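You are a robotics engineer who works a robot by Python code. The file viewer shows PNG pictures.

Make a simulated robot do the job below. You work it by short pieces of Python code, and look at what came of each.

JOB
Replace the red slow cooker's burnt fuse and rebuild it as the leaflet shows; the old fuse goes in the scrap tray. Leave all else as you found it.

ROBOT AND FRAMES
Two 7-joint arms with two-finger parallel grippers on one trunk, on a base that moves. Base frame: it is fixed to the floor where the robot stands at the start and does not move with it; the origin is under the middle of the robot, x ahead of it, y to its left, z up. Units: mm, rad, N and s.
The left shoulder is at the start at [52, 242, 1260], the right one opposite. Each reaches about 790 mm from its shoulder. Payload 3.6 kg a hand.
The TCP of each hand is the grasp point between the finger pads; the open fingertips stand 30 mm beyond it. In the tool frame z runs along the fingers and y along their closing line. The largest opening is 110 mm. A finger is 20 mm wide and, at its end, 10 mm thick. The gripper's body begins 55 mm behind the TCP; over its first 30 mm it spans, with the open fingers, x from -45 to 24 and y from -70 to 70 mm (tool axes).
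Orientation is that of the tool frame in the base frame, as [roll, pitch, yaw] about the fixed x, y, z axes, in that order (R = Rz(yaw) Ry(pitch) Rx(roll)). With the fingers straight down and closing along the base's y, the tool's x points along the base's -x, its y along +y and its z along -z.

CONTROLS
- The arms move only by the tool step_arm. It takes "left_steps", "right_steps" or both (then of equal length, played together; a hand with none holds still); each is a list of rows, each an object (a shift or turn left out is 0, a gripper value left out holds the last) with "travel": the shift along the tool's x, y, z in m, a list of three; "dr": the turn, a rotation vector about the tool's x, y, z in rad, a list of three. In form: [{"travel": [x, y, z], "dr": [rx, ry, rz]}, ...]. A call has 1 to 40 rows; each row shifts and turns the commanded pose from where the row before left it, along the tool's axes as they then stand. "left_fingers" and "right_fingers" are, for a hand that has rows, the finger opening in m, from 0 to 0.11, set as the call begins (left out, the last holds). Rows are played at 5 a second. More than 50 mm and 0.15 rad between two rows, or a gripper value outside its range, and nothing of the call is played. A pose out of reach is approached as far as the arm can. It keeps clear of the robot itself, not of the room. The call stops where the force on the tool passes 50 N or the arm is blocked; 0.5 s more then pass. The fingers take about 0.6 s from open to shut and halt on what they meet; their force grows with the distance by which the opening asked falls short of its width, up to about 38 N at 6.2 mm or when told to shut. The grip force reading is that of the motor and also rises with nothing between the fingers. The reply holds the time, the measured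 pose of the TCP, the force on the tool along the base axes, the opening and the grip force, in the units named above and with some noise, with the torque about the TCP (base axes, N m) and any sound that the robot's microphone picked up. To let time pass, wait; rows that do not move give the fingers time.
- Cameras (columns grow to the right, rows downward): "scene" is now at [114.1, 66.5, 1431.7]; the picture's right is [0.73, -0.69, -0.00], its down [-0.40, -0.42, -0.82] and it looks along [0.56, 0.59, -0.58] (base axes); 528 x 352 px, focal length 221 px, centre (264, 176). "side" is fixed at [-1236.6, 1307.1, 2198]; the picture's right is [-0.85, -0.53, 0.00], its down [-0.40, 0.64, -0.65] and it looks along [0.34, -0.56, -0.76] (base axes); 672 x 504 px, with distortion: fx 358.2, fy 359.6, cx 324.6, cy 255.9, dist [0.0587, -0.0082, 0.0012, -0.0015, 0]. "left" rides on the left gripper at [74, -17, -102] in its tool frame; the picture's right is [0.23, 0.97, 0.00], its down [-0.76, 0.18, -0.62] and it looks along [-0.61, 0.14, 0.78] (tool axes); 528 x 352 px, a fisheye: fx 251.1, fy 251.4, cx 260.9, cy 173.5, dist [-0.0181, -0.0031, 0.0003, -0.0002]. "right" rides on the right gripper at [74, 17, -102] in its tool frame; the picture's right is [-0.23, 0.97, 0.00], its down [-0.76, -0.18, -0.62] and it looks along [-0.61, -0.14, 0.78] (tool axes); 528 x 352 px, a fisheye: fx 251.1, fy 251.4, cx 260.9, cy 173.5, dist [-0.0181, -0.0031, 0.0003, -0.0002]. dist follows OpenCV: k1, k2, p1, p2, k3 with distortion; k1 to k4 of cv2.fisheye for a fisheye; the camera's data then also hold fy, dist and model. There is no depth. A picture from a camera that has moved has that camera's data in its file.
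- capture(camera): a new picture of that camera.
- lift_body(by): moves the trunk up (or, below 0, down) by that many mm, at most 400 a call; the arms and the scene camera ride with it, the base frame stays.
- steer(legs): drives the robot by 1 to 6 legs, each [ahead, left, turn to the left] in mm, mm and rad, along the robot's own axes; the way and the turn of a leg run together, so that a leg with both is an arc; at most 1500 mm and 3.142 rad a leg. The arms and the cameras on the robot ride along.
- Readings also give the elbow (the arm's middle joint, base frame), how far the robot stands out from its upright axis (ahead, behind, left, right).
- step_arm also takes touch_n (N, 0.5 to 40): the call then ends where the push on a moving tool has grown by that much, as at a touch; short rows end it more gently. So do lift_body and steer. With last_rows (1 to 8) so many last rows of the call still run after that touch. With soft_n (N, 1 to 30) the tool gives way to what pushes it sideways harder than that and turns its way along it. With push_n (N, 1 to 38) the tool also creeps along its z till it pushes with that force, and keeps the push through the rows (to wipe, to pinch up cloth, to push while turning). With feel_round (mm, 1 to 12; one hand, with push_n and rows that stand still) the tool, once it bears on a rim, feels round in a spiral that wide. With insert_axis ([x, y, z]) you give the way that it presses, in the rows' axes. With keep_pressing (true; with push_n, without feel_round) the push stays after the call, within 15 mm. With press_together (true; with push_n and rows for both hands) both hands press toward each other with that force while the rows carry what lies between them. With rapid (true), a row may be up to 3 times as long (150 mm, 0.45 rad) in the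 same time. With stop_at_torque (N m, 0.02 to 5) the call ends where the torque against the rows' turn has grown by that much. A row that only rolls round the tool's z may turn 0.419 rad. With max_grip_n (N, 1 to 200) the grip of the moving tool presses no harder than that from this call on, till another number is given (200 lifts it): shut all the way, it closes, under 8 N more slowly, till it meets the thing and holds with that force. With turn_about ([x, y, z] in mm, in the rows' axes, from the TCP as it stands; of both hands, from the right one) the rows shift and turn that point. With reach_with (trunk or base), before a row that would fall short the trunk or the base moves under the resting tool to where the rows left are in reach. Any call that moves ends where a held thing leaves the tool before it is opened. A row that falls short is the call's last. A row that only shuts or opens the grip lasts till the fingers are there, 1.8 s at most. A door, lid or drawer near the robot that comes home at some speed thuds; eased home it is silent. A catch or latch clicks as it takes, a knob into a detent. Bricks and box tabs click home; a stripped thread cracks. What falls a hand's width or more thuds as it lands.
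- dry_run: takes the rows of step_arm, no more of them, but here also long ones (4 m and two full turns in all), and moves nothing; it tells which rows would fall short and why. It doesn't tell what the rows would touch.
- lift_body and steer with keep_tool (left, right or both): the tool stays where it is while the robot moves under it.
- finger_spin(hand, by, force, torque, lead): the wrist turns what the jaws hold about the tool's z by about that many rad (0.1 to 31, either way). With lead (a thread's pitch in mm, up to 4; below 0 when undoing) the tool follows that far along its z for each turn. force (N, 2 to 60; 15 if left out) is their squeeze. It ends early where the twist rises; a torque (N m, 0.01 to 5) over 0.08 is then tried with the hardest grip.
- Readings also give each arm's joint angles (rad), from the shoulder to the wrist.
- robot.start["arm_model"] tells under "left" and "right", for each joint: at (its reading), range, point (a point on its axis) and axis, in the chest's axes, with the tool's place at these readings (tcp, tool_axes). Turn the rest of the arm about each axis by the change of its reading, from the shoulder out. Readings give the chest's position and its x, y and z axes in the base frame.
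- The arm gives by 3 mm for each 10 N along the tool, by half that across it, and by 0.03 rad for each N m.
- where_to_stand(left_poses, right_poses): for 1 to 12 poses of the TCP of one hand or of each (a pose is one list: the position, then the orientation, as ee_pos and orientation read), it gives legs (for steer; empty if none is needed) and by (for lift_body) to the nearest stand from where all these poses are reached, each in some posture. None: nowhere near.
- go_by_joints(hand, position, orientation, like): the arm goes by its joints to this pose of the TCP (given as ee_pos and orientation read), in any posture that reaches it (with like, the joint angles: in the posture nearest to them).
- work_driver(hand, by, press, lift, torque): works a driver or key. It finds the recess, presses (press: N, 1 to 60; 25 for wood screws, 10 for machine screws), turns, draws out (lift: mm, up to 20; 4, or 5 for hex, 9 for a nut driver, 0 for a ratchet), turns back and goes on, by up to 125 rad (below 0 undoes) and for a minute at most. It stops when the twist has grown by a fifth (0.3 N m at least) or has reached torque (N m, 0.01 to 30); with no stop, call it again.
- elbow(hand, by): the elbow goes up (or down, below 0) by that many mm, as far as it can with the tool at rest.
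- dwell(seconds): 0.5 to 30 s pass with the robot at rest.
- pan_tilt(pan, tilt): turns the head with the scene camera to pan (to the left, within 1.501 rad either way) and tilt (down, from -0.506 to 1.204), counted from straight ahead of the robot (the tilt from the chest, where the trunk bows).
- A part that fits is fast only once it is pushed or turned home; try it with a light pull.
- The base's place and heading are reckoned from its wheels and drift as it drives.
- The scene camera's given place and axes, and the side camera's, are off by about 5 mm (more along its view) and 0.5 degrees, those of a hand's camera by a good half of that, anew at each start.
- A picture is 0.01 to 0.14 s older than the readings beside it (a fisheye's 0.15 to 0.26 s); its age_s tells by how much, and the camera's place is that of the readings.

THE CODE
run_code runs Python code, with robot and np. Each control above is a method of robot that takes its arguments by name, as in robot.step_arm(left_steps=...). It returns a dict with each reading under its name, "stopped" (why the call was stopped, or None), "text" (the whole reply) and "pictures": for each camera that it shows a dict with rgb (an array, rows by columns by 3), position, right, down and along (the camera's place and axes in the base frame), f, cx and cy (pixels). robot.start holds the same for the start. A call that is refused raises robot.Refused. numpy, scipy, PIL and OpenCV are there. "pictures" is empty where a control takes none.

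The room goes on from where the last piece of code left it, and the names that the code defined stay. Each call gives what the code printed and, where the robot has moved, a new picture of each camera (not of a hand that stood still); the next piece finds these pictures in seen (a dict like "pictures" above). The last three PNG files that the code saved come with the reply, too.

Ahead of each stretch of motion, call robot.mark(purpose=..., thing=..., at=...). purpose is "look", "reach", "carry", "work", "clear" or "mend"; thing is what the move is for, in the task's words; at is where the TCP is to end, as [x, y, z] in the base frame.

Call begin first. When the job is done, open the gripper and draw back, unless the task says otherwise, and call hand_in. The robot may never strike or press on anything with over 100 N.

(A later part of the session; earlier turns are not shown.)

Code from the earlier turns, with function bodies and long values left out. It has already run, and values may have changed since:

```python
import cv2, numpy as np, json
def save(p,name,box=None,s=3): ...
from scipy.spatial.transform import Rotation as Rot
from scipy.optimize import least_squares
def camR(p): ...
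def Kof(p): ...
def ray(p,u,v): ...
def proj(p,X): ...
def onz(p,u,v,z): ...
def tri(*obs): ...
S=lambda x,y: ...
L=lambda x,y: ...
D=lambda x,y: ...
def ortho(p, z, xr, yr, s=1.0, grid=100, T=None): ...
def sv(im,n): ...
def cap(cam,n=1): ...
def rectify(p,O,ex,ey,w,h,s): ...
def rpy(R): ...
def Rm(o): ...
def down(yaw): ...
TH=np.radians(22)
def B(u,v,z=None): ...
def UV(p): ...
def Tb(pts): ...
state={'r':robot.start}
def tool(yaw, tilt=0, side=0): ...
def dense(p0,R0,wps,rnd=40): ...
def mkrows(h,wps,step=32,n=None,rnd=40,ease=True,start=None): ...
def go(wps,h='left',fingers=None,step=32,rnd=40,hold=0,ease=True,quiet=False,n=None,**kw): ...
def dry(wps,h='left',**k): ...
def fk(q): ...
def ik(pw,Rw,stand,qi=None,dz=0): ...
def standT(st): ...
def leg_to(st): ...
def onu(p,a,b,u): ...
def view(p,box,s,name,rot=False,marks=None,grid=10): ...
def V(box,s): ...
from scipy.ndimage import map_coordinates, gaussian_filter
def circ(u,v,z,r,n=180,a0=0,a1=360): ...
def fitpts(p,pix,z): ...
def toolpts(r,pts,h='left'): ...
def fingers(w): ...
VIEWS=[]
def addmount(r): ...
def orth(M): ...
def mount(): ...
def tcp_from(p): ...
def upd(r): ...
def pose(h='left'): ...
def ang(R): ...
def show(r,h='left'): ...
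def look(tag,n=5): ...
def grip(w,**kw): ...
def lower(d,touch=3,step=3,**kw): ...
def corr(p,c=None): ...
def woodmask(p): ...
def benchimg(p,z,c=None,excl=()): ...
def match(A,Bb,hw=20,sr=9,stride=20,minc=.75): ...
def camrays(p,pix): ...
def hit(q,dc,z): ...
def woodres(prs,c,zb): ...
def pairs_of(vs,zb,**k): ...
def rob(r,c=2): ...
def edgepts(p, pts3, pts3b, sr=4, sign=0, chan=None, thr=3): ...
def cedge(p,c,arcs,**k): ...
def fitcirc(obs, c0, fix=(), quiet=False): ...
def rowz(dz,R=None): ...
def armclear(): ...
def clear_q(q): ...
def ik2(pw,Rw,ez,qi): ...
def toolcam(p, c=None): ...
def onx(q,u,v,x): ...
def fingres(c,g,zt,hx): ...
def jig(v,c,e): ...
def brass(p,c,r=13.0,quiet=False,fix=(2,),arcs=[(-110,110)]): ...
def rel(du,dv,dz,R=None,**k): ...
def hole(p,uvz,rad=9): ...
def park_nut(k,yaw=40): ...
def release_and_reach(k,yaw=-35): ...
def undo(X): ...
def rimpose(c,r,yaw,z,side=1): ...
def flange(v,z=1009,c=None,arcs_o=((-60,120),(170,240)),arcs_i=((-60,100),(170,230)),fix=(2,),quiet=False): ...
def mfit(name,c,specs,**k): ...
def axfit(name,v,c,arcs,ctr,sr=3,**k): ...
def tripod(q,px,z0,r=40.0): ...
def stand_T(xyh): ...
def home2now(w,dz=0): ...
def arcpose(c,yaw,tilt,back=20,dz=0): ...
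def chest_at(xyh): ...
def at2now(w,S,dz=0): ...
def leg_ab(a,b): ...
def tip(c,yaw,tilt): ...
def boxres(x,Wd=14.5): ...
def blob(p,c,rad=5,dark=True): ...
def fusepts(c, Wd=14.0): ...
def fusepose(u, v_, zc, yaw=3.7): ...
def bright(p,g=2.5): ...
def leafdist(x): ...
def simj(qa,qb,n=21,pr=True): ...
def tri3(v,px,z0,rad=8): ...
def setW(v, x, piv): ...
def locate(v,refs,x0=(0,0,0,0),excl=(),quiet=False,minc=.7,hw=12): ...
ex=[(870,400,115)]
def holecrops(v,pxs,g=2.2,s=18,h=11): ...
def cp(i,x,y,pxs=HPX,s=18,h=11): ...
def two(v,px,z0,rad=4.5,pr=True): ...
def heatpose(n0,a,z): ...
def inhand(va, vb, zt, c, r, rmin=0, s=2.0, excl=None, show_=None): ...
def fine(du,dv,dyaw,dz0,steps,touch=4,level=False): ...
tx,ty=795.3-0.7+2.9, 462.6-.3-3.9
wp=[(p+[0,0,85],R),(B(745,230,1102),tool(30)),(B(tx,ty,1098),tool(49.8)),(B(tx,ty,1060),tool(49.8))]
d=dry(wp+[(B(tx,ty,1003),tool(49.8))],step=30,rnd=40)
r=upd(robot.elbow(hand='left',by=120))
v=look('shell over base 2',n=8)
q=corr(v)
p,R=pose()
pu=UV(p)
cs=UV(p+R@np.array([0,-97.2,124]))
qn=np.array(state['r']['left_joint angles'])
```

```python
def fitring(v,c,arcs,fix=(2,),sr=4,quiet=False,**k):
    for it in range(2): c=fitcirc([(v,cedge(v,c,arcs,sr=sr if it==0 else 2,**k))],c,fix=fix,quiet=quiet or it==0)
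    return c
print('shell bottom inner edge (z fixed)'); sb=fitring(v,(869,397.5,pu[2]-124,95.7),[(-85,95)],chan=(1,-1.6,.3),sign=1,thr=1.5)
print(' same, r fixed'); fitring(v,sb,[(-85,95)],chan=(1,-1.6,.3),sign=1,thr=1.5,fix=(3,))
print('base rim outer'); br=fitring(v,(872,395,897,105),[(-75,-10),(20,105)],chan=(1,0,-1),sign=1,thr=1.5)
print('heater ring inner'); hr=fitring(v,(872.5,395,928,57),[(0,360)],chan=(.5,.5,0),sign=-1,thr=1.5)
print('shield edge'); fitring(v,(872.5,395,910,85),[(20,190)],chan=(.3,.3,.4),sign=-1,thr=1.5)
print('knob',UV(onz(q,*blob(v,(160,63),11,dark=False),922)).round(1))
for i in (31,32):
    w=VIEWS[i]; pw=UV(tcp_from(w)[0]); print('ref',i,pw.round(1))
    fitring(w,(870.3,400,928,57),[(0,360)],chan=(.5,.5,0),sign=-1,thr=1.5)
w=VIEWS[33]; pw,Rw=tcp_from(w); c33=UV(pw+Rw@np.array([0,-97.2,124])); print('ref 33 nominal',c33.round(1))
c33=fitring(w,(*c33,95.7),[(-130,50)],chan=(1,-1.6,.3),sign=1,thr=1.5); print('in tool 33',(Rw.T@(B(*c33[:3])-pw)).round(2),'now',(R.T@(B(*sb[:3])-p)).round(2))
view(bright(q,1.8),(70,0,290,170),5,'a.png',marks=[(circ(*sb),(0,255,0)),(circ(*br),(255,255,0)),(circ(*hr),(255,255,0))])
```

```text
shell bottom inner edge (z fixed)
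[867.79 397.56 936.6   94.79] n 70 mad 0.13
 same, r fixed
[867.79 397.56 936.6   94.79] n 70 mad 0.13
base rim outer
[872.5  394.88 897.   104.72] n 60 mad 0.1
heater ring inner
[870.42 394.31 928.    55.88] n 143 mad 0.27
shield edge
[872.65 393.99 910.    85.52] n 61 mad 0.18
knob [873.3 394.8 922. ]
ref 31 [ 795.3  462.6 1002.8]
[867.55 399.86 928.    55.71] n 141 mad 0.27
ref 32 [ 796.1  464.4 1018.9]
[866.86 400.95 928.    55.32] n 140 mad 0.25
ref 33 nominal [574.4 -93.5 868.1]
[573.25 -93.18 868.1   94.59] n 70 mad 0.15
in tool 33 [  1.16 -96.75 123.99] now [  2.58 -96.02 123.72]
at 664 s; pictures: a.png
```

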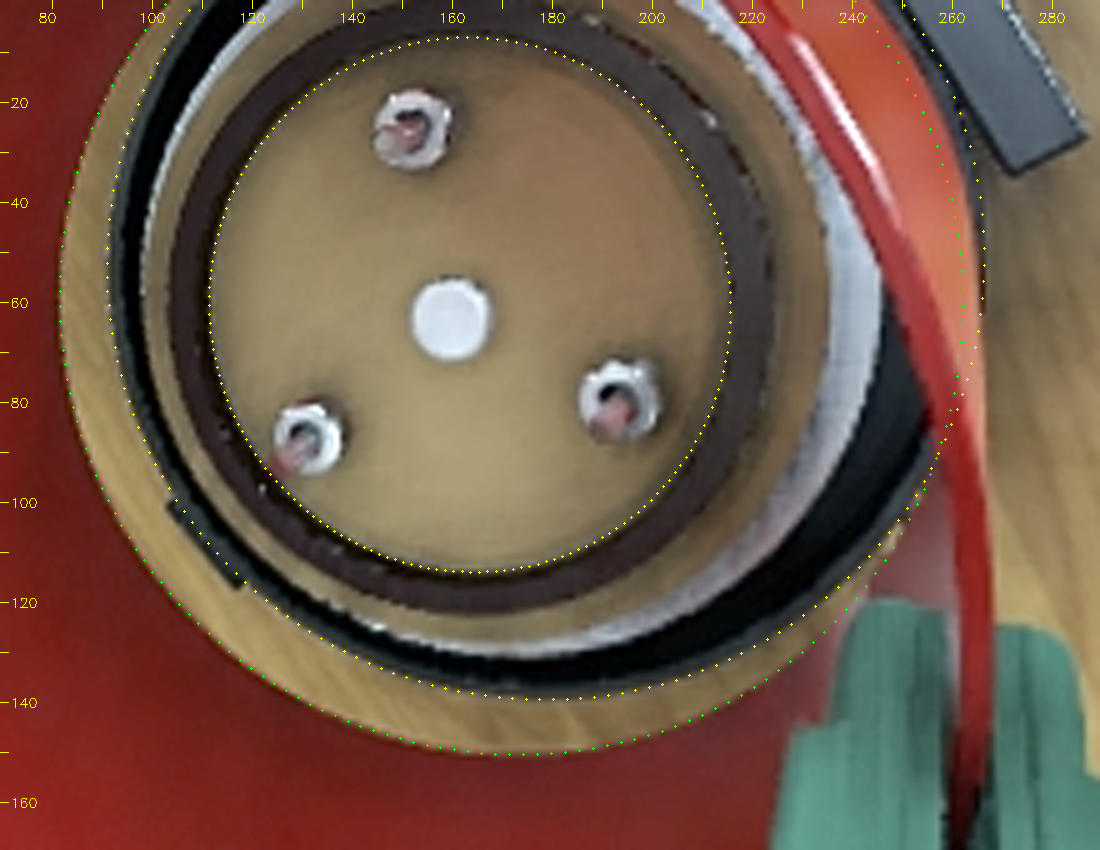

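```python
p,R=pose(); R2=tool(ang(R)[0]-.7)
r=go([(p+B(5.2,-1.7,-14),R2),(p+B(5.2,-1.7,-33),R2)],n=6,rnd=5,hold=2); print('clear',armclear())
v=look('shell just over rim',n=8); q=corr(v); p,R=pose(); pu=UV(p)
x=locate(v,[VIEWS[31]],x0=(-3.5,3.9,0,8),excl=ex)
cs=UV(p+R@np.array([2.58,-96.02,123.72])); print('shell bottom centre',cs.round(1))
sh=fitring(v,(872.6,394.2,910,85.3),[(90,190)],chan=(.3,.3,.4),sign=-1,thr=1.5,fix=(2,3))
hr=fitring(v,(870.4,394.3,928,55.8),[(0,360)],chan=(.5,.5,0),sign=-1,thr=1.5)
kp=proj(q,[B(873,395,922)])[0]; print('knob',UV(onz(q,*blob(v,kp,12,dark=False),922)).round(1))
view(bright(q,1.8),(70,0,290,170),5,'a.png',marks=[(circ(*cs,94.8),(0,255,0)),(circ(872.5,394.9,897,104.7),(255,255,0))])
```

```text
t 665.6 stop: None | uvz [ 800.6  458.2 1028.2] yaw/tilt/side [49.22  0.09  0.11] F [-0.1 -0.6 -3. ] M [ 0.24  0.31 -0.03] w 3.2 gf 38.0 elb [ 533.  554. 1273.] q [ 1.95  2.19 -2.01  1.56  1.89 -1.69  1.8 ]
clear 109
offset [-3.42  4.73  0.13 12.03] sd [0.02 0.07 0.1  0.14] n 73 mad mm 0.08 | tcp in ref frame [ 797.19  462.92 1028.37] yaw 49.91
shell bottom centre [871.6 393.8 904.3]
[872.45 393.57 910.    85.3 ] n 35 mad 0.14
[869.63 393.37 928.    55.71] n 139 mad 0.28
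knob [873. 394. 922.]
at 666 s; pictures: scene, left, side, a.png
```

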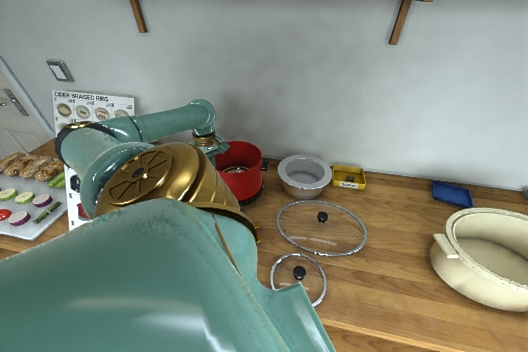

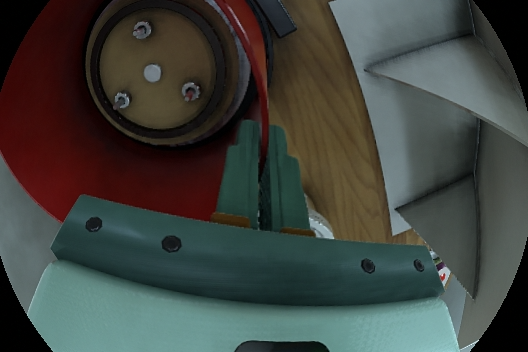

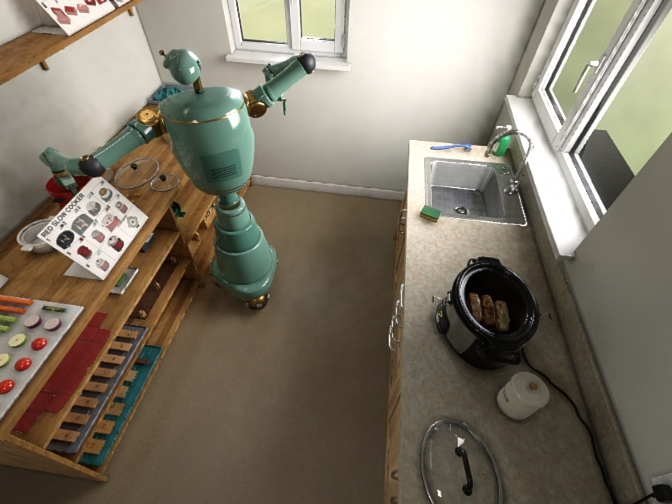

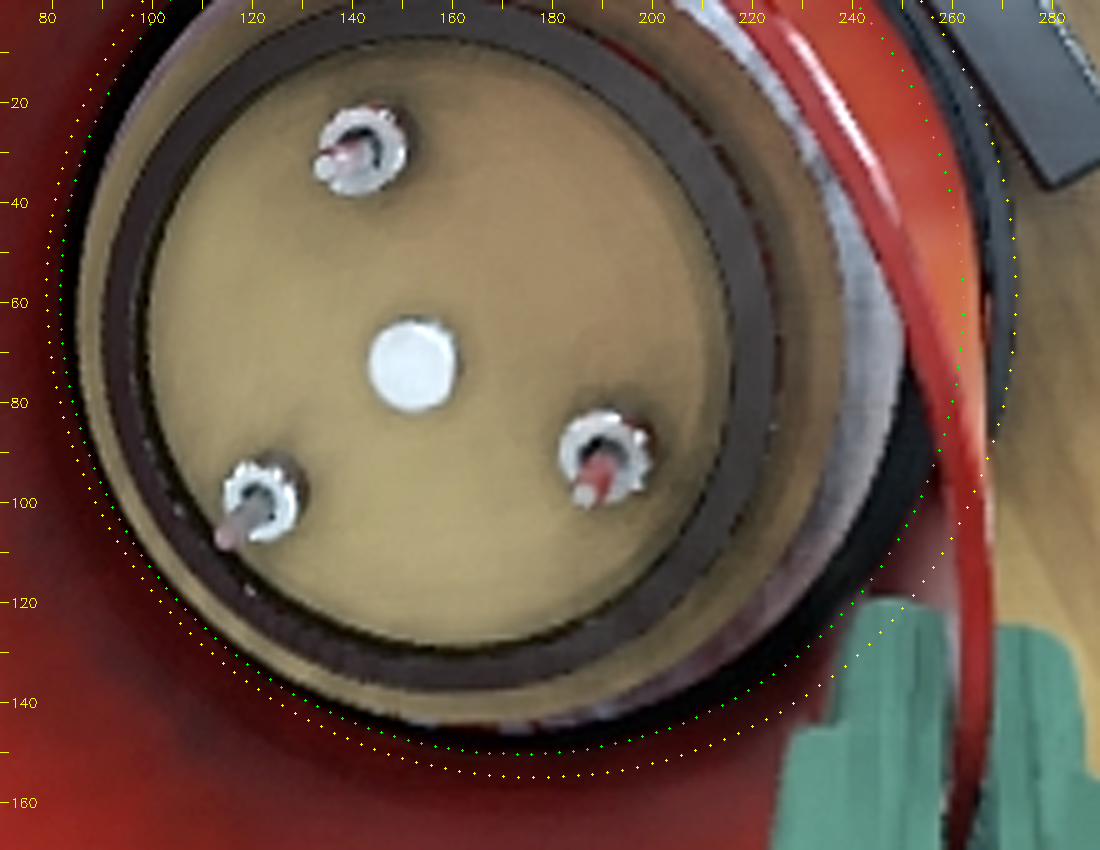

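```python
r=fine(.5,.3,.15,-2,[2]*4+[2.5]*8,touch=4); print('clear',armclear())
v=look('shell lowered'); x=locate(v,[VIEWS[31]],x0=x,excl=ex)
```

```text
t 667.1 stop: stopped in row 5 (left hand): the force on the tool changed by as much as was asked; the commanded pose now lies on the row's line, as far along as the tool got | uvz [ 799.6  458.8 1022.4] yaw/tilt/side [49.31  0.15 -0.19] F [ 0.  -0.4 -3.5] M [0.27 0.31 0.  ] w 3.2 gf 38.3 elb [ 531.  551. 1269.] q [ 1.96  2.19 -2.03  1.55  1.88 -1.66  1.79]
  >> stopped in row 5 (left hand): the force on the tool changed by as much as was asked; the commanded pose now lies on the row's line, as far along as the tool got
sunk 5.8
clear 105
offset [-2.8   4.62 -0.42  9.27] sd [0.02 0.07 0.11 0.15] n 73 mad mm 0.09 | tcp in ref frame [ 796.78  463.38 1022.01] yaw 49.84
at 667 s; pictures: scene, left, side
```

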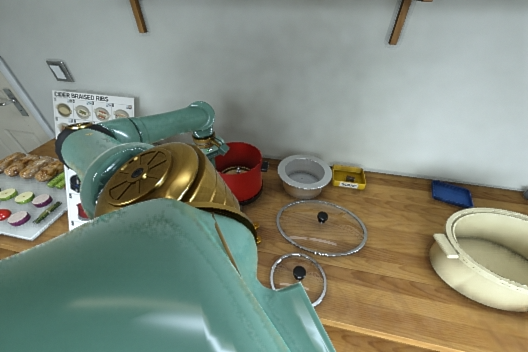

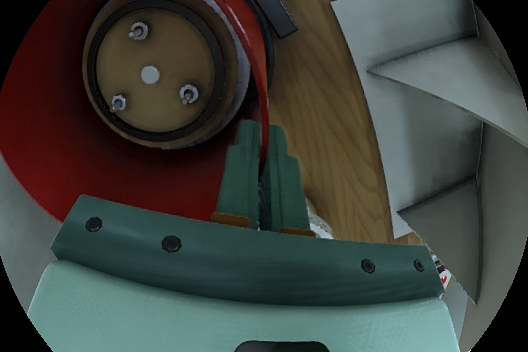

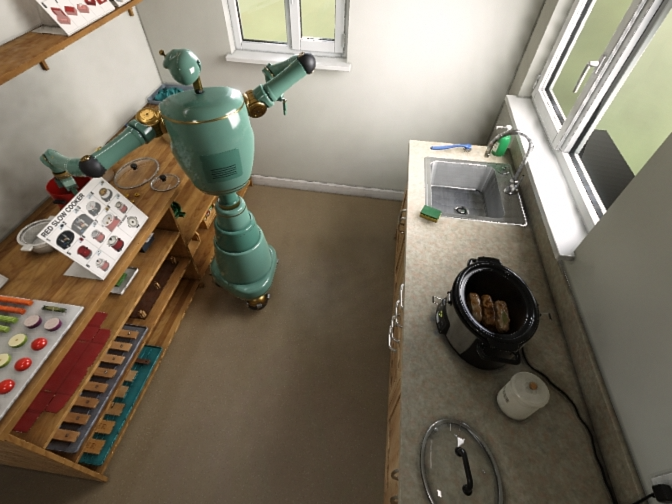

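```python
v=look('shell on rim',n=12); q=corr(v); p,R=pose()
ims=[]
for w in (VIEWS[31],VIEWS[32],v):
    ims.append(cv2.resize(bright(w,2.2)['rgb'][0:125,225:300],None,fx=6,fy=6,interpolation=cv2.INTER_CUBIC))
sv(np.hstack(ims),'a.png')
ims=[]
for w in (VIEWS[31],VIEWS[32],v):
    ims.append(cv2.resize(bright(w,4)['rgb'][0:170,60:270],None,fx=3,fy=3,interpolation=cv2.INTER_CUBIC))
sv(np.hstack(ims),'b.png')
for w in (VIEWS[31],VIEWS[32],v):
    pw,Rw=tcp_from(w); qw=corr(w); ctr=UV(pw+Rw@np.array([0,-97,0]))
    kp=proj(qw,[B(ctr[0],ctr[1],922)])[0]; k=onz(qw,*blob(w,kp,13,dark=False),922)
    print(w['tag'],UV(pw).round(1),ang(Rw).round(2),'knob',UV(k).round(1),'in tool',(Rw.T@(k-pw)).round(2))
    c=fitring(w,(UV(k)[0],UV(k)[1],897,104.7),[(150,200)],sign=1,thr=1,fix=(2,3),chan=(1,0,-.5))
```

```text
shell gripped [ 795.3  462.6 1002.8] [50.38 -0.11 -0.06] knob [871.3 399.8 922. ] in tool [ -0.2  -98.53  80.94]
[868.97 398.71 897.   104.7 ] n 12 mad 0.16
shell lifted 18 [ 796.1  464.4 1018.9] [50.07 -0.33  0.29] knob [870.2 400.9 922. ] in tool [  0.53 -98.13  96.37]
[869.08 399.11 897.   104.7 ] n 12 mad 0.22
shell on rim [ 799.6  458.8 1022.4] [49.31  0.15 -0.19] knob [872.6 394.3 922. ] in tool [  1.49 -97.07 100.75]
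[870.13 392.83 897.   104.7 ] n 11 mad 0.27
at 667 s; pictures: a.png, b.png
```

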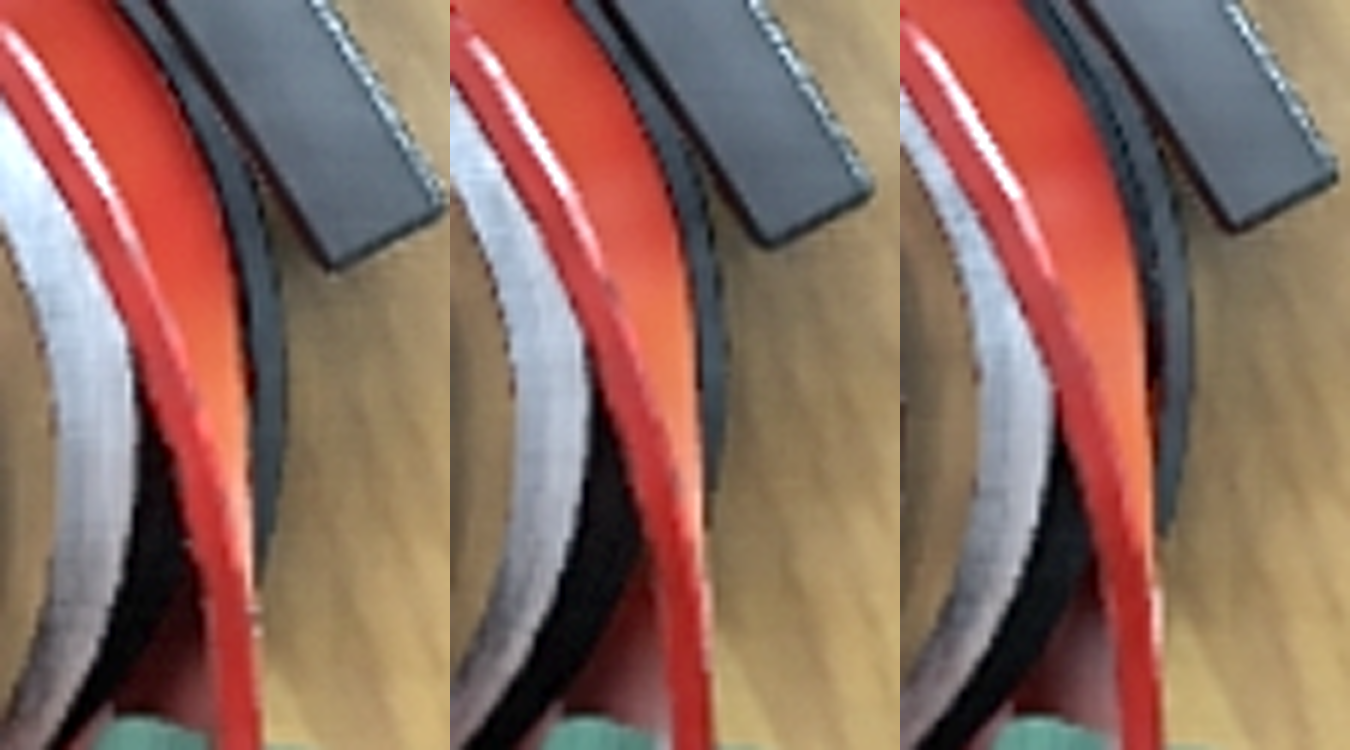

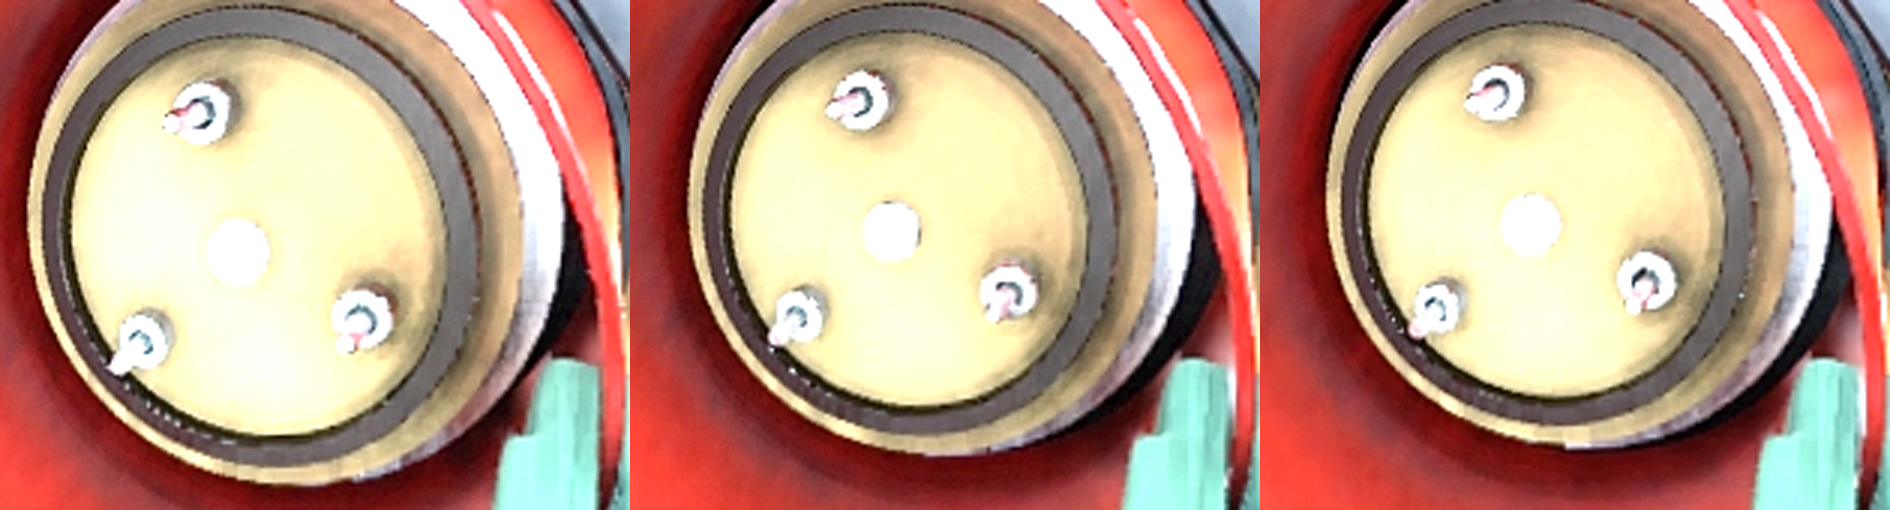

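```python
r=fine(-1.25,-.2,0,0,[1.5]*3+[2.5]*8,touch=4); print('clear',armclear())
v=look('shell lowered 2'); x=locate(v,[VIEWS[31]],x0=x,excl=ex)
```

```text
t 670.1 stop: stopped in row 12 (left hand): the force on the tool changed by as much as was asked; the commanded pose now lies on the row's line, as far along as the tool got | uvz [ 800.3  458.6 1001.8] yaw/tilt/side [49.36  0.19 -0.22] F [ 0.5  0.2 -3. ] M [0.26 0.29 0.  ] w 3.2 gf 38.4 elb [ 531.  545. 1263.] q [ 1.98  2.18 -2.1   1.52  1.84 -1.59  1.75]
  >> stopped in row 12 (left hand): the force on the tool changed by as much as was asked; the commanded pose now lies on the row's line, as far along as the tool got
sunk 20.7
clear 92
offset [-3.73  4.86  0.17  9.62] sd [0.02 0.08 0.11 0.18] n 73 mad mm 0.1 | tcp in ref frame [ 796.52  463.41 1001.95] yaw 49.91
at 670 s; pictures: scene, left, side
```

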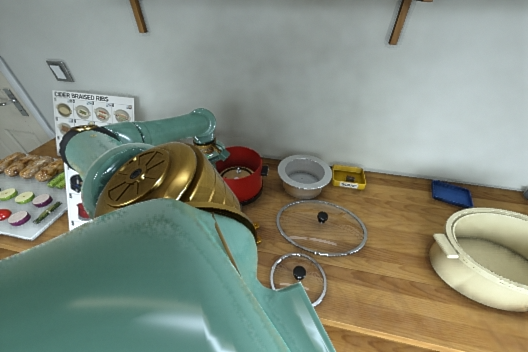

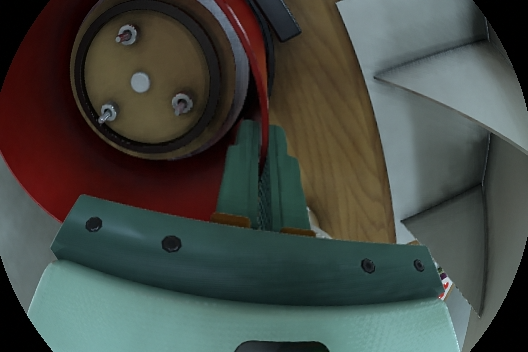

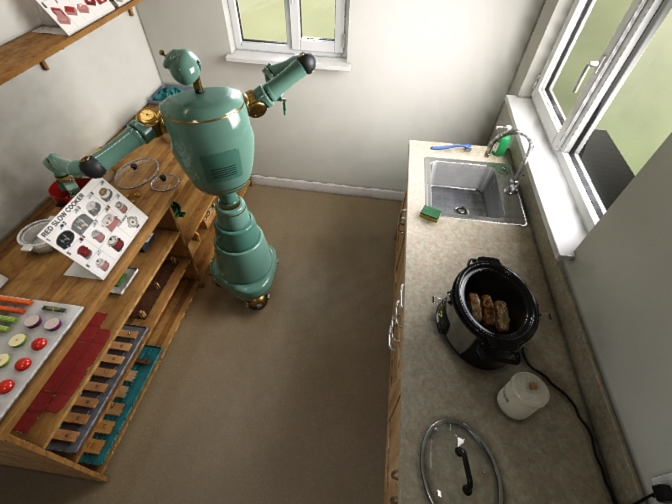

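```python
r=upd(robot.step_arm(left_steps=[rowz(-1)]*2)); show(r)
p,R=pose()
robot.mark(purpose='clear',thing='shell',at=list(map(float,p+[0,0,60])))
r=grip(24); SHELL_DONE=look('shell released again')
robot.mark(purpose='reach',thing='liner',at=list(map(float,B(862.6,167,958))))
wp=[(p+[0,0,68],R),(B(858,200,1065),tool(67)),(B(862.6,167,1020),tool(69.25))]
d=dry(wp+[(B(862.6,167,956),tool(69.25))],step=34,rnd=25)
if 'every row' in d['text']:
    r=go(wp,step=34,rnd=25,hold=2,fingers=43); print('clear',armclear())
    v=look('over parked liner')
    x=locate(v,[VIEWS[28]],x0=(-.5,4.5,0,9),excl=[(950,141,110)])
```

```text
t 670.8 stop: None | uvz [ 800.   457.5 1002. ] yaw/tilt/side [49.39  0.11 -0.25] F [0.3 1.8 0.5] M [ 0.18  0.35 -0.03] w 3.2 gf 37.7 elb [ 531.  545. 1263.] q [ 1.98  2.18 -2.1   1.52  1.84 -1.58  1.75]
t 672.1 stop: None | uvz [ 799.2  459.6 1002.5] yaw/tilt/side [49.36  0.19 -0.  ] F [-0.2  0.2  1.1] M [ 0.02 -0.01  0.03] w 24.3 gf 0.0 elb [ 534.  548. 1266.] q [ 1.98  2.18 -2.1   1.52  1.84 -1.59  1.76]
every row is in reach
t 675.4 stop: None | uvz [ 865.8  165.7 1018. ] yaw/tilt/side [69.57 -0.08 -0.22] F [0.1 0.4 0.8] M [ 0.01  0.02 -0.01] w 43.3 gf 0.1 elb [ 682.  364. 1318.] q [ 1.69  1.36 -2.07  1.32  2.09 -1.36  2.54]
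clear 199
offset [-2.99  4.15  4.04  2.52] sd [0.12 0.25 0.14 0.69] n 104 mad mm 0.24 | tcp in ref frame [ 862.81  169.87 1021.99] yaw 69.71
at 675 s; pictures: scene, left, side
```

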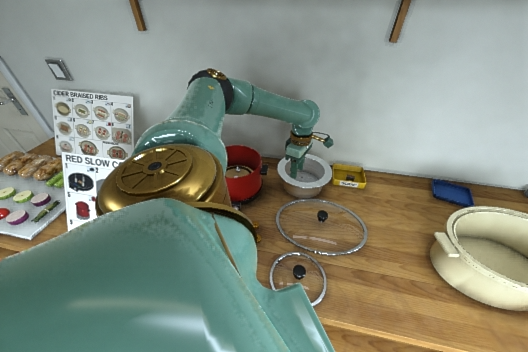

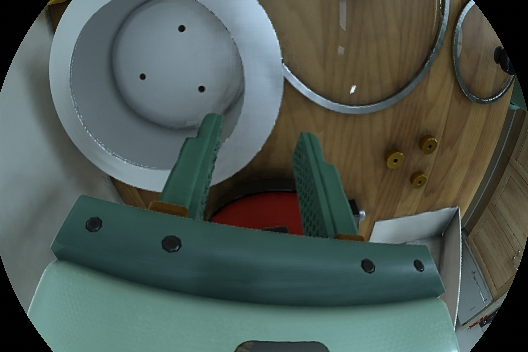

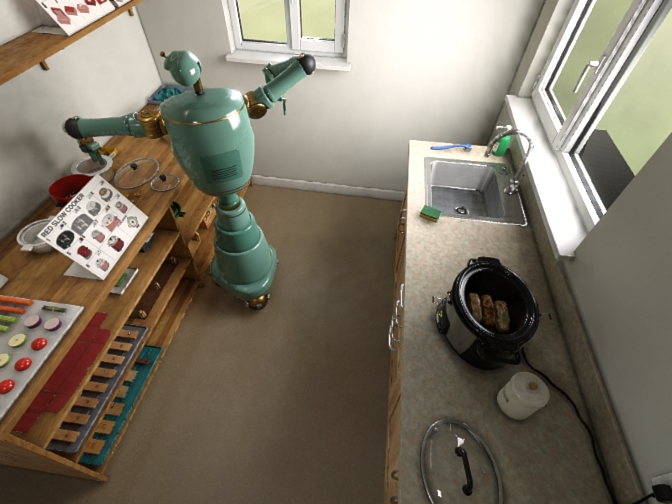

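```python
c_,a_=tri3(v,[(181.5,28.5),(201.5,89),(142.5,77)],866,5.5)
c0,a0=tri3(VIEWS[28],[(157,37),(185.5,113.5),(114.5,98.5)],866,6.5)
co,ci=flange(v,z=940,c=c_[:2],arcs_o=((170,260),(-30,90)),arcs_i=((170,260),(-60,90)),fix=(3,))
for i in range(24,29):
    p_,R_=tcp_from(VIEWS[i]); print(i,VIEWS[i]['tag'],UV(p_).round(1),ang(R_).round(1),VIEWS[i]['w'])
save(VIEWS[25],'a.png',s=2); save(VIEWS[26],'b.png',s=2); save(VIEWS[27],'c.png',s=2)
```

```text
z 865.9 centre [952.61 135.89] radii [40.   39.88 40.12] angles [4.94 5.24 5.24]
   rel to tcp [  86.8   -29.83 -152.01] yaw -64.43 px [[181.3, 28.1], [201.1, 88.6], [142.2, 76.3]]
z 866.6 centre [949.2  142.38] radii [40.01 40.03 39.95] angles [5.61 5.5  5.53]
   rel to tcp [ 87.21 -29.34 -90.12] yaw -64.22 px [[156.4, 36.9], [185.0, 113.1], [114.1, 98.0]]
[952.7  136.01 942.65 106.5 ] n 57 mad 0.1
[952.54 136.01 942.01  78.7 ] n 78 mad 0.18
24 over liner rim [ 783.3  434.  1075.7] [70.1 -0.5  0.2] 35.8
25 liner gripped [ 783.4  431.4 1026. ] [69.9  0.5 -0.4] 26.9
26 liner lifted 18 [ 783.9  433.4 1042.4] [70.   0.3 -0.2] 26.8
27 liner over bench [862.7 171.4 970.3] [70.  -0.1 -0.3] 26.8
28 liner released [862.  171.7 956.7] [69.8  0.   0.1] 43.7
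at 675 s; pictures: a.png, b.png, c.png
```

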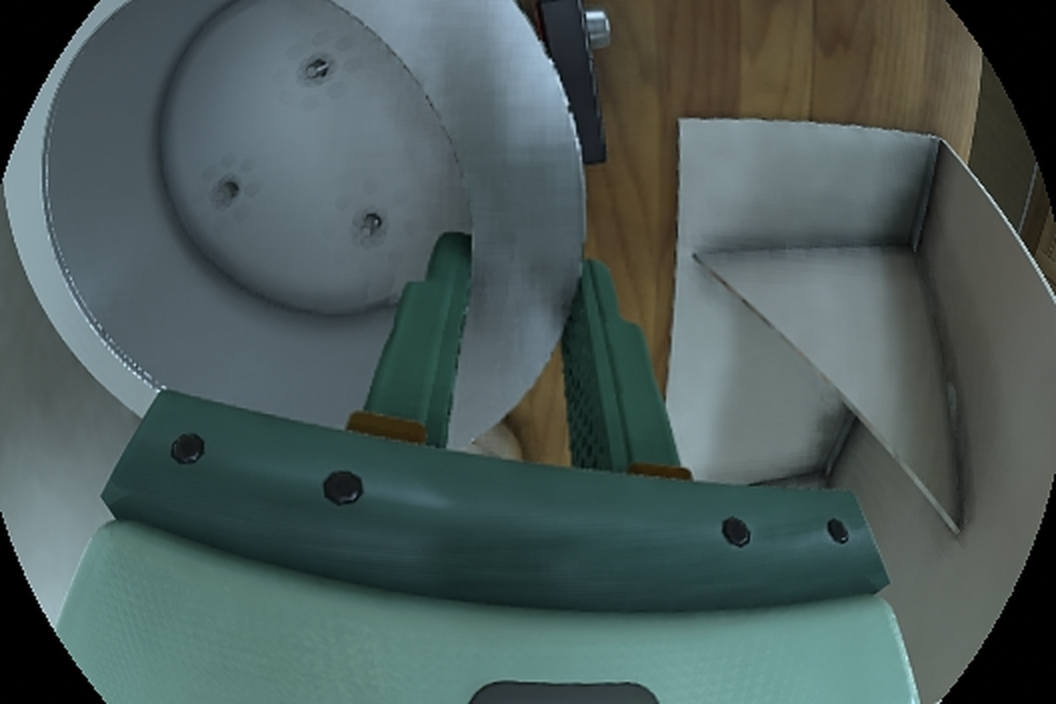

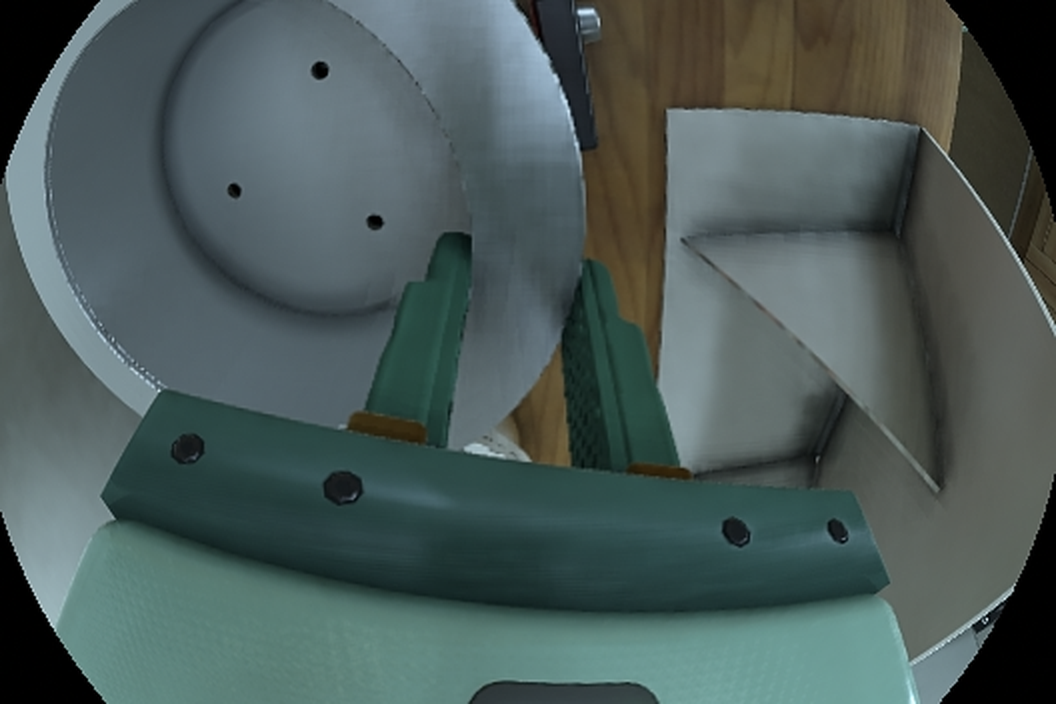

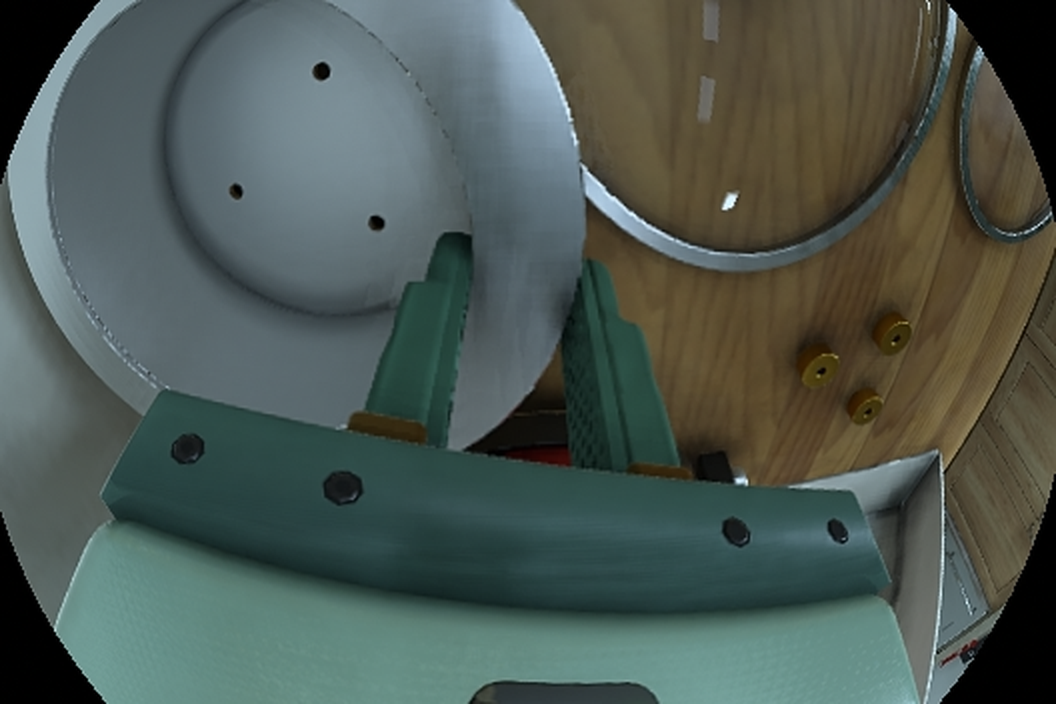

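```python
Rt=tool(69.4)
r=go([(B(865.5,165.3,980),Rt),(B(865.5,165.3,957),Rt)],step=14,rnd=6,hold=1); print('clear',armclear())
v=look('astride parked liner'); c_,a_=tri3(v,[(157,37),(185.5,113.5),(114.5,98.5)],866,6.5)
p,R=pose()
if np.linalg.norm(c_[:2]-UV(p)[:2]-[87.2,-29.3])<3 and abs(c_[2]-p[2]+90.5)<3.5:
    r=grip(0); LG=look('liner regripped'); tri3(LG,[(157,37),(185.5,113.5),(114.5,98.5)],866,6.5); p,R=pose()
    tx,ty=783.5-.7+3.0, 431.3-.3-4.6
    robot.mark(purpose='carry',thing='liner',at=list(map(float,B(tx,ty,1026))))
    wp=[(B(862,158,1060),R),(B(855,175,1135),tool(69)),(B(tx,ty,1135),tool(68.6)),(B(tx,ty,1112),tool(68.6))]
    d=dry(wp+[(B(tx,ty,1024),tool(68.6))],step=30,rnd=35)
    if 'every row' in d['text'] and r['left_grip_width']>25:
        r=go(wp,step=28,rnd=35,hold=2); print('clear',armclear())
        v=look('liner over shell',n=8)
```

```text
t 677.1 stop: None | uvz [864.  167.2 957.9] yaw/tilt/side [69.25 -0.11  0.02] F [ 0.2 -0.1 -0.1] M [0.04 0.01 0.  ] w 43.3 gf 0.1 elb [ 688.  340. 1300.] q [ 1.51  1.27 -2.08  1.2   2.1  -1.16  2.42]
clear 191
z 863.4 centre [950.52 137.13] radii [40.01 39.97 40.03] angles [5.07 5.13 5.15]
   rel to tcp [ 86.49 -30.11 -94.55] yaw -64.13 px [[159.2, 36.2], [186.9, 111.0], [116.9, 96.3]]
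at 677 s; pictures: scene, left, side
```

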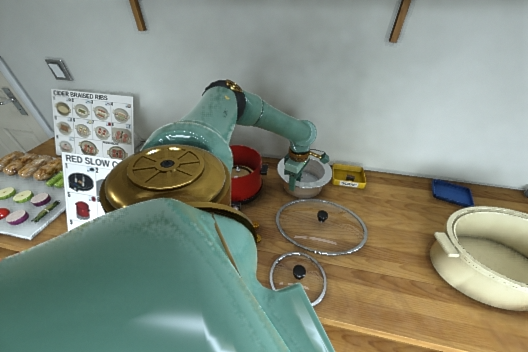

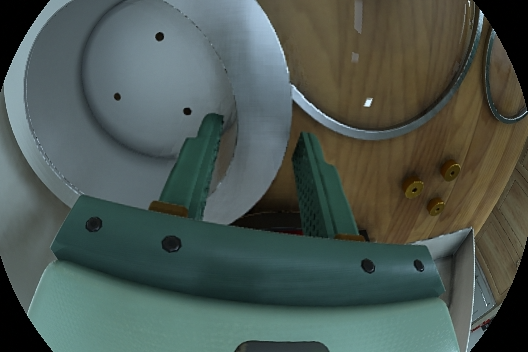

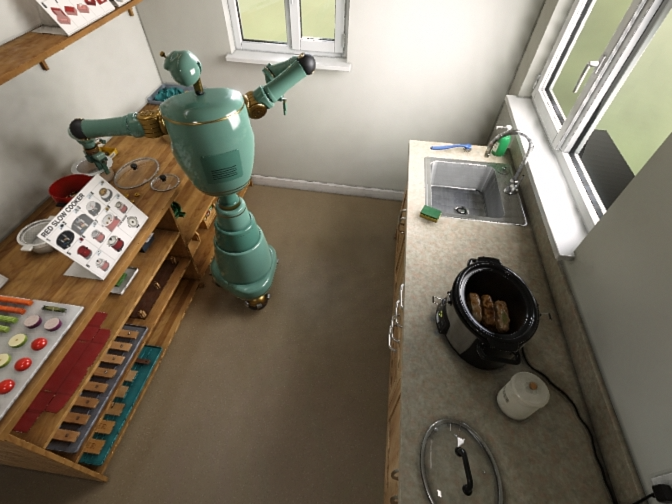

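```python
r=rel(-.5,-.6,-4,n=2,hold=1)
r=grip(0); LG=look('liner regripped'); tri3(LG,[(157,37),(185.5,113.5),(114.5,98.5)],866,6.5); p,R=pose()
tx,ty=783.5-.7+3.0, 431.3-.3-4.6
robot.mark(purpose='carry',thing='liner',at=list(map(float,B(tx,ty,1026))))
wp=[(p+[0,0,100],R),(B(858,178,1135),tool(69)),(B(tx,ty,1135),tool(68.6)),(B(tx,ty,1112),tool(68.6))]
d=dry(wp+[(B(tx,ty,1024),tool(68.6))],step=30,rnd=35)
if 'every row' in d['text'] and r['left_grip_width']>25:
    r=go(wp,step=28,rnd=35,hold=2); print('clear',armclear())
    v=look('liner over shell',n=8)
```

```text
t 677.8 stop: None | uvz [863.6 165.4 953.5] yaw/tilt/side [69.27 -0.03 -0.1 ] F [-1.3  0.8 -0.3] M [-0.02  0.01 -0.01] w 43.3 gf 0.0 elb [ 689.  338. 1297.] q [ 1.5   1.26 -2.08  1.2   2.1  -1.14  2.41]
t 678.4 stop: None | uvz [863.4 165.2 953.3] yaw/tilt/side [69.33 -0.01 -0.14] F [1.3 0.  1.1] M [-0.01  0.14  0.07] w 27.1 gf 38.2 elb [ 689.  338. 1297.] q [ 1.5   1.26 -2.08  1.2   2.1  -1.14  2.42]
z 865.4 centre [950.25 135.77] radii [39.99 39.97 40.04] angles [5.11 5.22 5.18]
   rel to tcp [ 86.86 -29.42 -87.87] yaw -64.16 px [[156.3, 38.1], [185.1, 114.7], [113.8, 99.5]]
every row is in reach
t 682.8 stop: None | uvz [ 787.7  425.6 1111.9] yaw/tilt/side [68.58 -0.04  0.49] F [-0.6  1.  -3.9] M [ 0.11  0.33 -0.02] w 27.0 gf 37.7 elb [ 529.  551. 1258.] q [ 2.02  2.21 -1.76  1.74  2.13 -2.18  2.51]
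clear 130
at 683 s; pictures: scene, left, side
```

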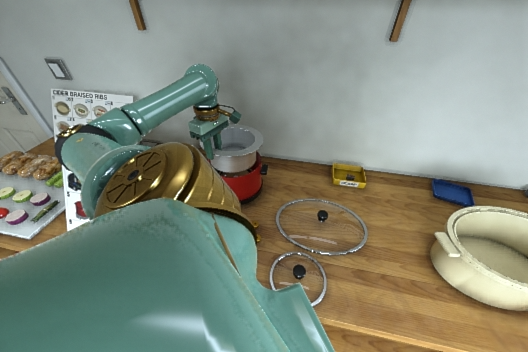

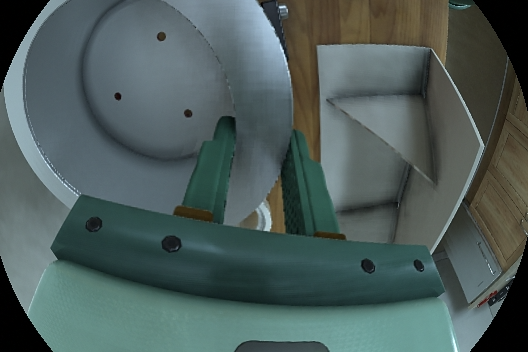

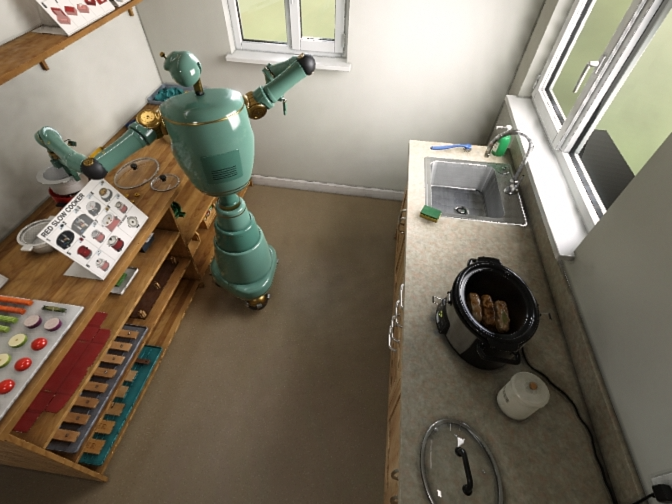

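```python
def linerfit(v,hp,quiet=False,rad=6):
    qt=toolcam(v); hp=[blob(v,a,rad) for a in hp] if hp is not None else None
    R0=np.diag([-1.,1,-1])  # liner axes (z up) in tool axes, for yaw 0
    def T(x): return R0@Rot.from_rotvec(np.radians([x[3],x[4],0])).as_matrix()@Rot.from_euler('z',x[5],degrees=True).as_matrix(),np.array(x[:3])
    def ring(x,r,a):
        Rl,t=T(x); return np.c_[r*np.cos(a),r*np.sin(a),np.full(len(a),76.4)]@Rl.T+t
    ha=np.radians([240,120,0]); x=np.array([-2,-91,90,0,0,-64.2])
    g=gaussian_filter(v['rgb'].astype(float).mean(2),.6)
    def edges(x,r,a,sr):
        uv=proj(qt,ring(x,r,a)); n=proj(qt,ring(x,r+1,a))-uv; t=np.gradient(uv,axis=0); m=np.c_[t[:,1],-t[:,0]]; m/=np.linalg.norm(m,axis=1)[:,None]; m*=np.sign((m*n).sum(1))[:,None]
        ss=np.arange(-sr,sr+.01,.25); out=[]
        for a_,b_ in zip(uv,m):
            if not(4<a_[0]<520 and 4<a_[1]<186+(a_[0]-80)*.1) or (205<a_[0]<330 and a_[1]>112): continue
            d=np.abs(gaussian_filter(np.gradient(map_coordinates(g,[a_[1]+ss*b_[1],a_[0]+ss*b_[0]],order=1),.25),1.5)); k=d.argmax()
            if 1<k<len(ss)-2 and d[k]>2.5: out.append(a_+b_*ss[k])
        return np.array(out)
    def res(x,E):
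        Rl,t=T(x); out=[]
        if hp is not None: out.append(4*(proj(qt,np.c_[40*np.cos(ha),40*np.sin(ha),np.zeros(3)]@Rl.T+t)-hp).ravel())
        for r,e in E:
            D=np.array([ray(qt,*a)[1] for a in e])@Rl; o=Rl.T@(qt['position']-t); X=o+D*((76.4-o[2])/D[:,2])[:,None]; out.append(np.hypot(X[:,0],X[:,1])-r)
        return np.concatenate(out)
    for sr in (5,3,2):
        a=np.radians(np.arange(0,360,2.)); E=[(r,edges(x,r,a,sr)) for r in (106.5,78.7)]
        s=least_squares(res,x,args=(E,),loss='soft_l1',f_scale=.3); x=s.x
    Rl,t=T(x); p,R=tcp_from(v); Rw=R@Rl; up=UV(Rw[:,2])
    if not quiet: print(v['tag'],'in tool',x.round(2),'n',len(s.fun),'mad',np.median(np.abs(s.fun)).round(2),'| floor centre',UV(p+R@t).round(2),'lean u,v deg',np.degrees(up[:2]).round(2),'yaw',np.degrees(np.arctan2(*UV(Rw[:,0])[1::-1])).round(2))
    return Rl,t
linerfit(LG,[(156.3,38),(185,114.7),(113.8,99.5)])
linerfit(VIEWS[26],[(160,35),(187.5,111),(117,95)]); linerfit(VIEWS[27],[(160.5,35.5),(188,111.5),(118,95.5)])
Rl,tl=linerfit(v,[(161,36.5),(188,113),(117.5,96.5)])
```

```text
liner regripped in tool [ -3.13 -91.62  87.8   -0.28   0.43 -64.32] n 108 mad 0.29 | floor centre [950.4  135.7  865.68] lean u,v deg [-0.24  0.56] yaw 5.01
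liner lifted 18 in tool [ -0.94 -90.96  92.24   0.32   1.04 -64.77] n 112 mad 0.28 | floor centre [870.16 403.54 950.42] lean u,v deg [0.37 0.65] yaw 5.22
liner over bench in tool [ -1.45 -90.4   92.53   0.89   0.69 -64.59] n 119 mad 0.3 | floor centre [948.63 141.52 878.27] lean u,v deg [0.79 0.57] yaw 5.42
liner over shell in tool [ -1.8  -89.63  91.     1.47   0.3  -65.12] n 115 mad 0.29 | floor centre [ 871.01  394.79 1020.15] lean u,v deg [ 1.95 -0.4 ] yaw 3.47
at 683 s; pictures: none, as the robot has not moved
```

```python
BIAS=Rot.from_rotvec(B(*np.radians([.56,.24]),0)).as_matrix()   # removes the lean that the fit shows on the level bench
def linerpose(u,v_,z,yaw,Rl,tl):
    p,R=pose(); Rw=Rot.from_euler('z',TH+np.radians(yaw)).as_matrix()
    Rt=BIAS.T@Rw@Rl.T
    return (B(u,v_,z)-Rt@tl,Rt)
print(np.degrees(UV(BIAS.T[:,2])[:2]))
w=linerpose(871.8,394.8,957,3.45,Rl,tl); print(UV(w[0]),ang(w[1]))
wp=[(w[0]+[0,0,45],w[1]),w]
d=dry(wp)
if 'every row' in d['text']:
    r=go(wp,step=14,rnd=10,hold=2); print('clear',armclear())
    v=look('liner over studs',n=10); Rl,tl=linerfit(v,[(161,36.5),(188,113),(117.5,96.5)])
    for refs in ([VIEWS[25]],[VIEWS[26]],[VIEWS[24]],[SHELL_DONE]): x=locate(v,refs,x0=(-3,4.5,0,9) if refs[0] is not SHELL_DONE else (0,0,0,0),excl=ex)
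    LPX=[(161,36),(188,113),(118,96)]; sv(holecrops(v,LPX,g=2),'a.png')
```

```text
[-0.24  0.56]
[ 785.015  427.127 1044.986] [68.578 -0.13  -1.9  ]
every row is in reach
t 684.7 stop: None | uvz [ 783.1  428.2 1044.8] yaw/tilt/side [68.56 -0.08 -2.11] F [-0.6 -0.2 -3.7] M [0.08 0.33 0.03] w 27.0 gf 37.2 elb [ 511.  541. 1209.] q [ 2.22  2.31 -1.97  1.74  1.87 -2.03  2.37]
clear 83
liner over studs in tool [ -1.77 -89.61  91.22   1.48   0.36 -64.89] n 118 mad 0.28 | floor centre [870.2  395.77 956.98] lean u,v deg [-0.42  0.63] yaw 3.67
offset [-3.19  4.15  0.44 10.44] sd [0.06 0.14 0.12 0.92] n 23 mad mm 0.08 | tcp in ref frame [ 779.93  432.33 1045.28] yaw 69.16
offset [-1.59  4.73 -2.46 12.34] sd [0.08 0.19 0.14 1.18] n 17 mad mm 0.07 | tcp in ref frame [ 781.53  432.91 1042.38] yaw 69.27
offset [-3.41  3.96 -0.74  9.19] sd [0.04 0.11 0.1  0.7 ] n 19 mad mm 0.07 | tcp in ref frame [ 779.71  432.14 1044.1 ] yaw 69.09
no match
at 685 s; pictures: scene, left, side, a.png
```

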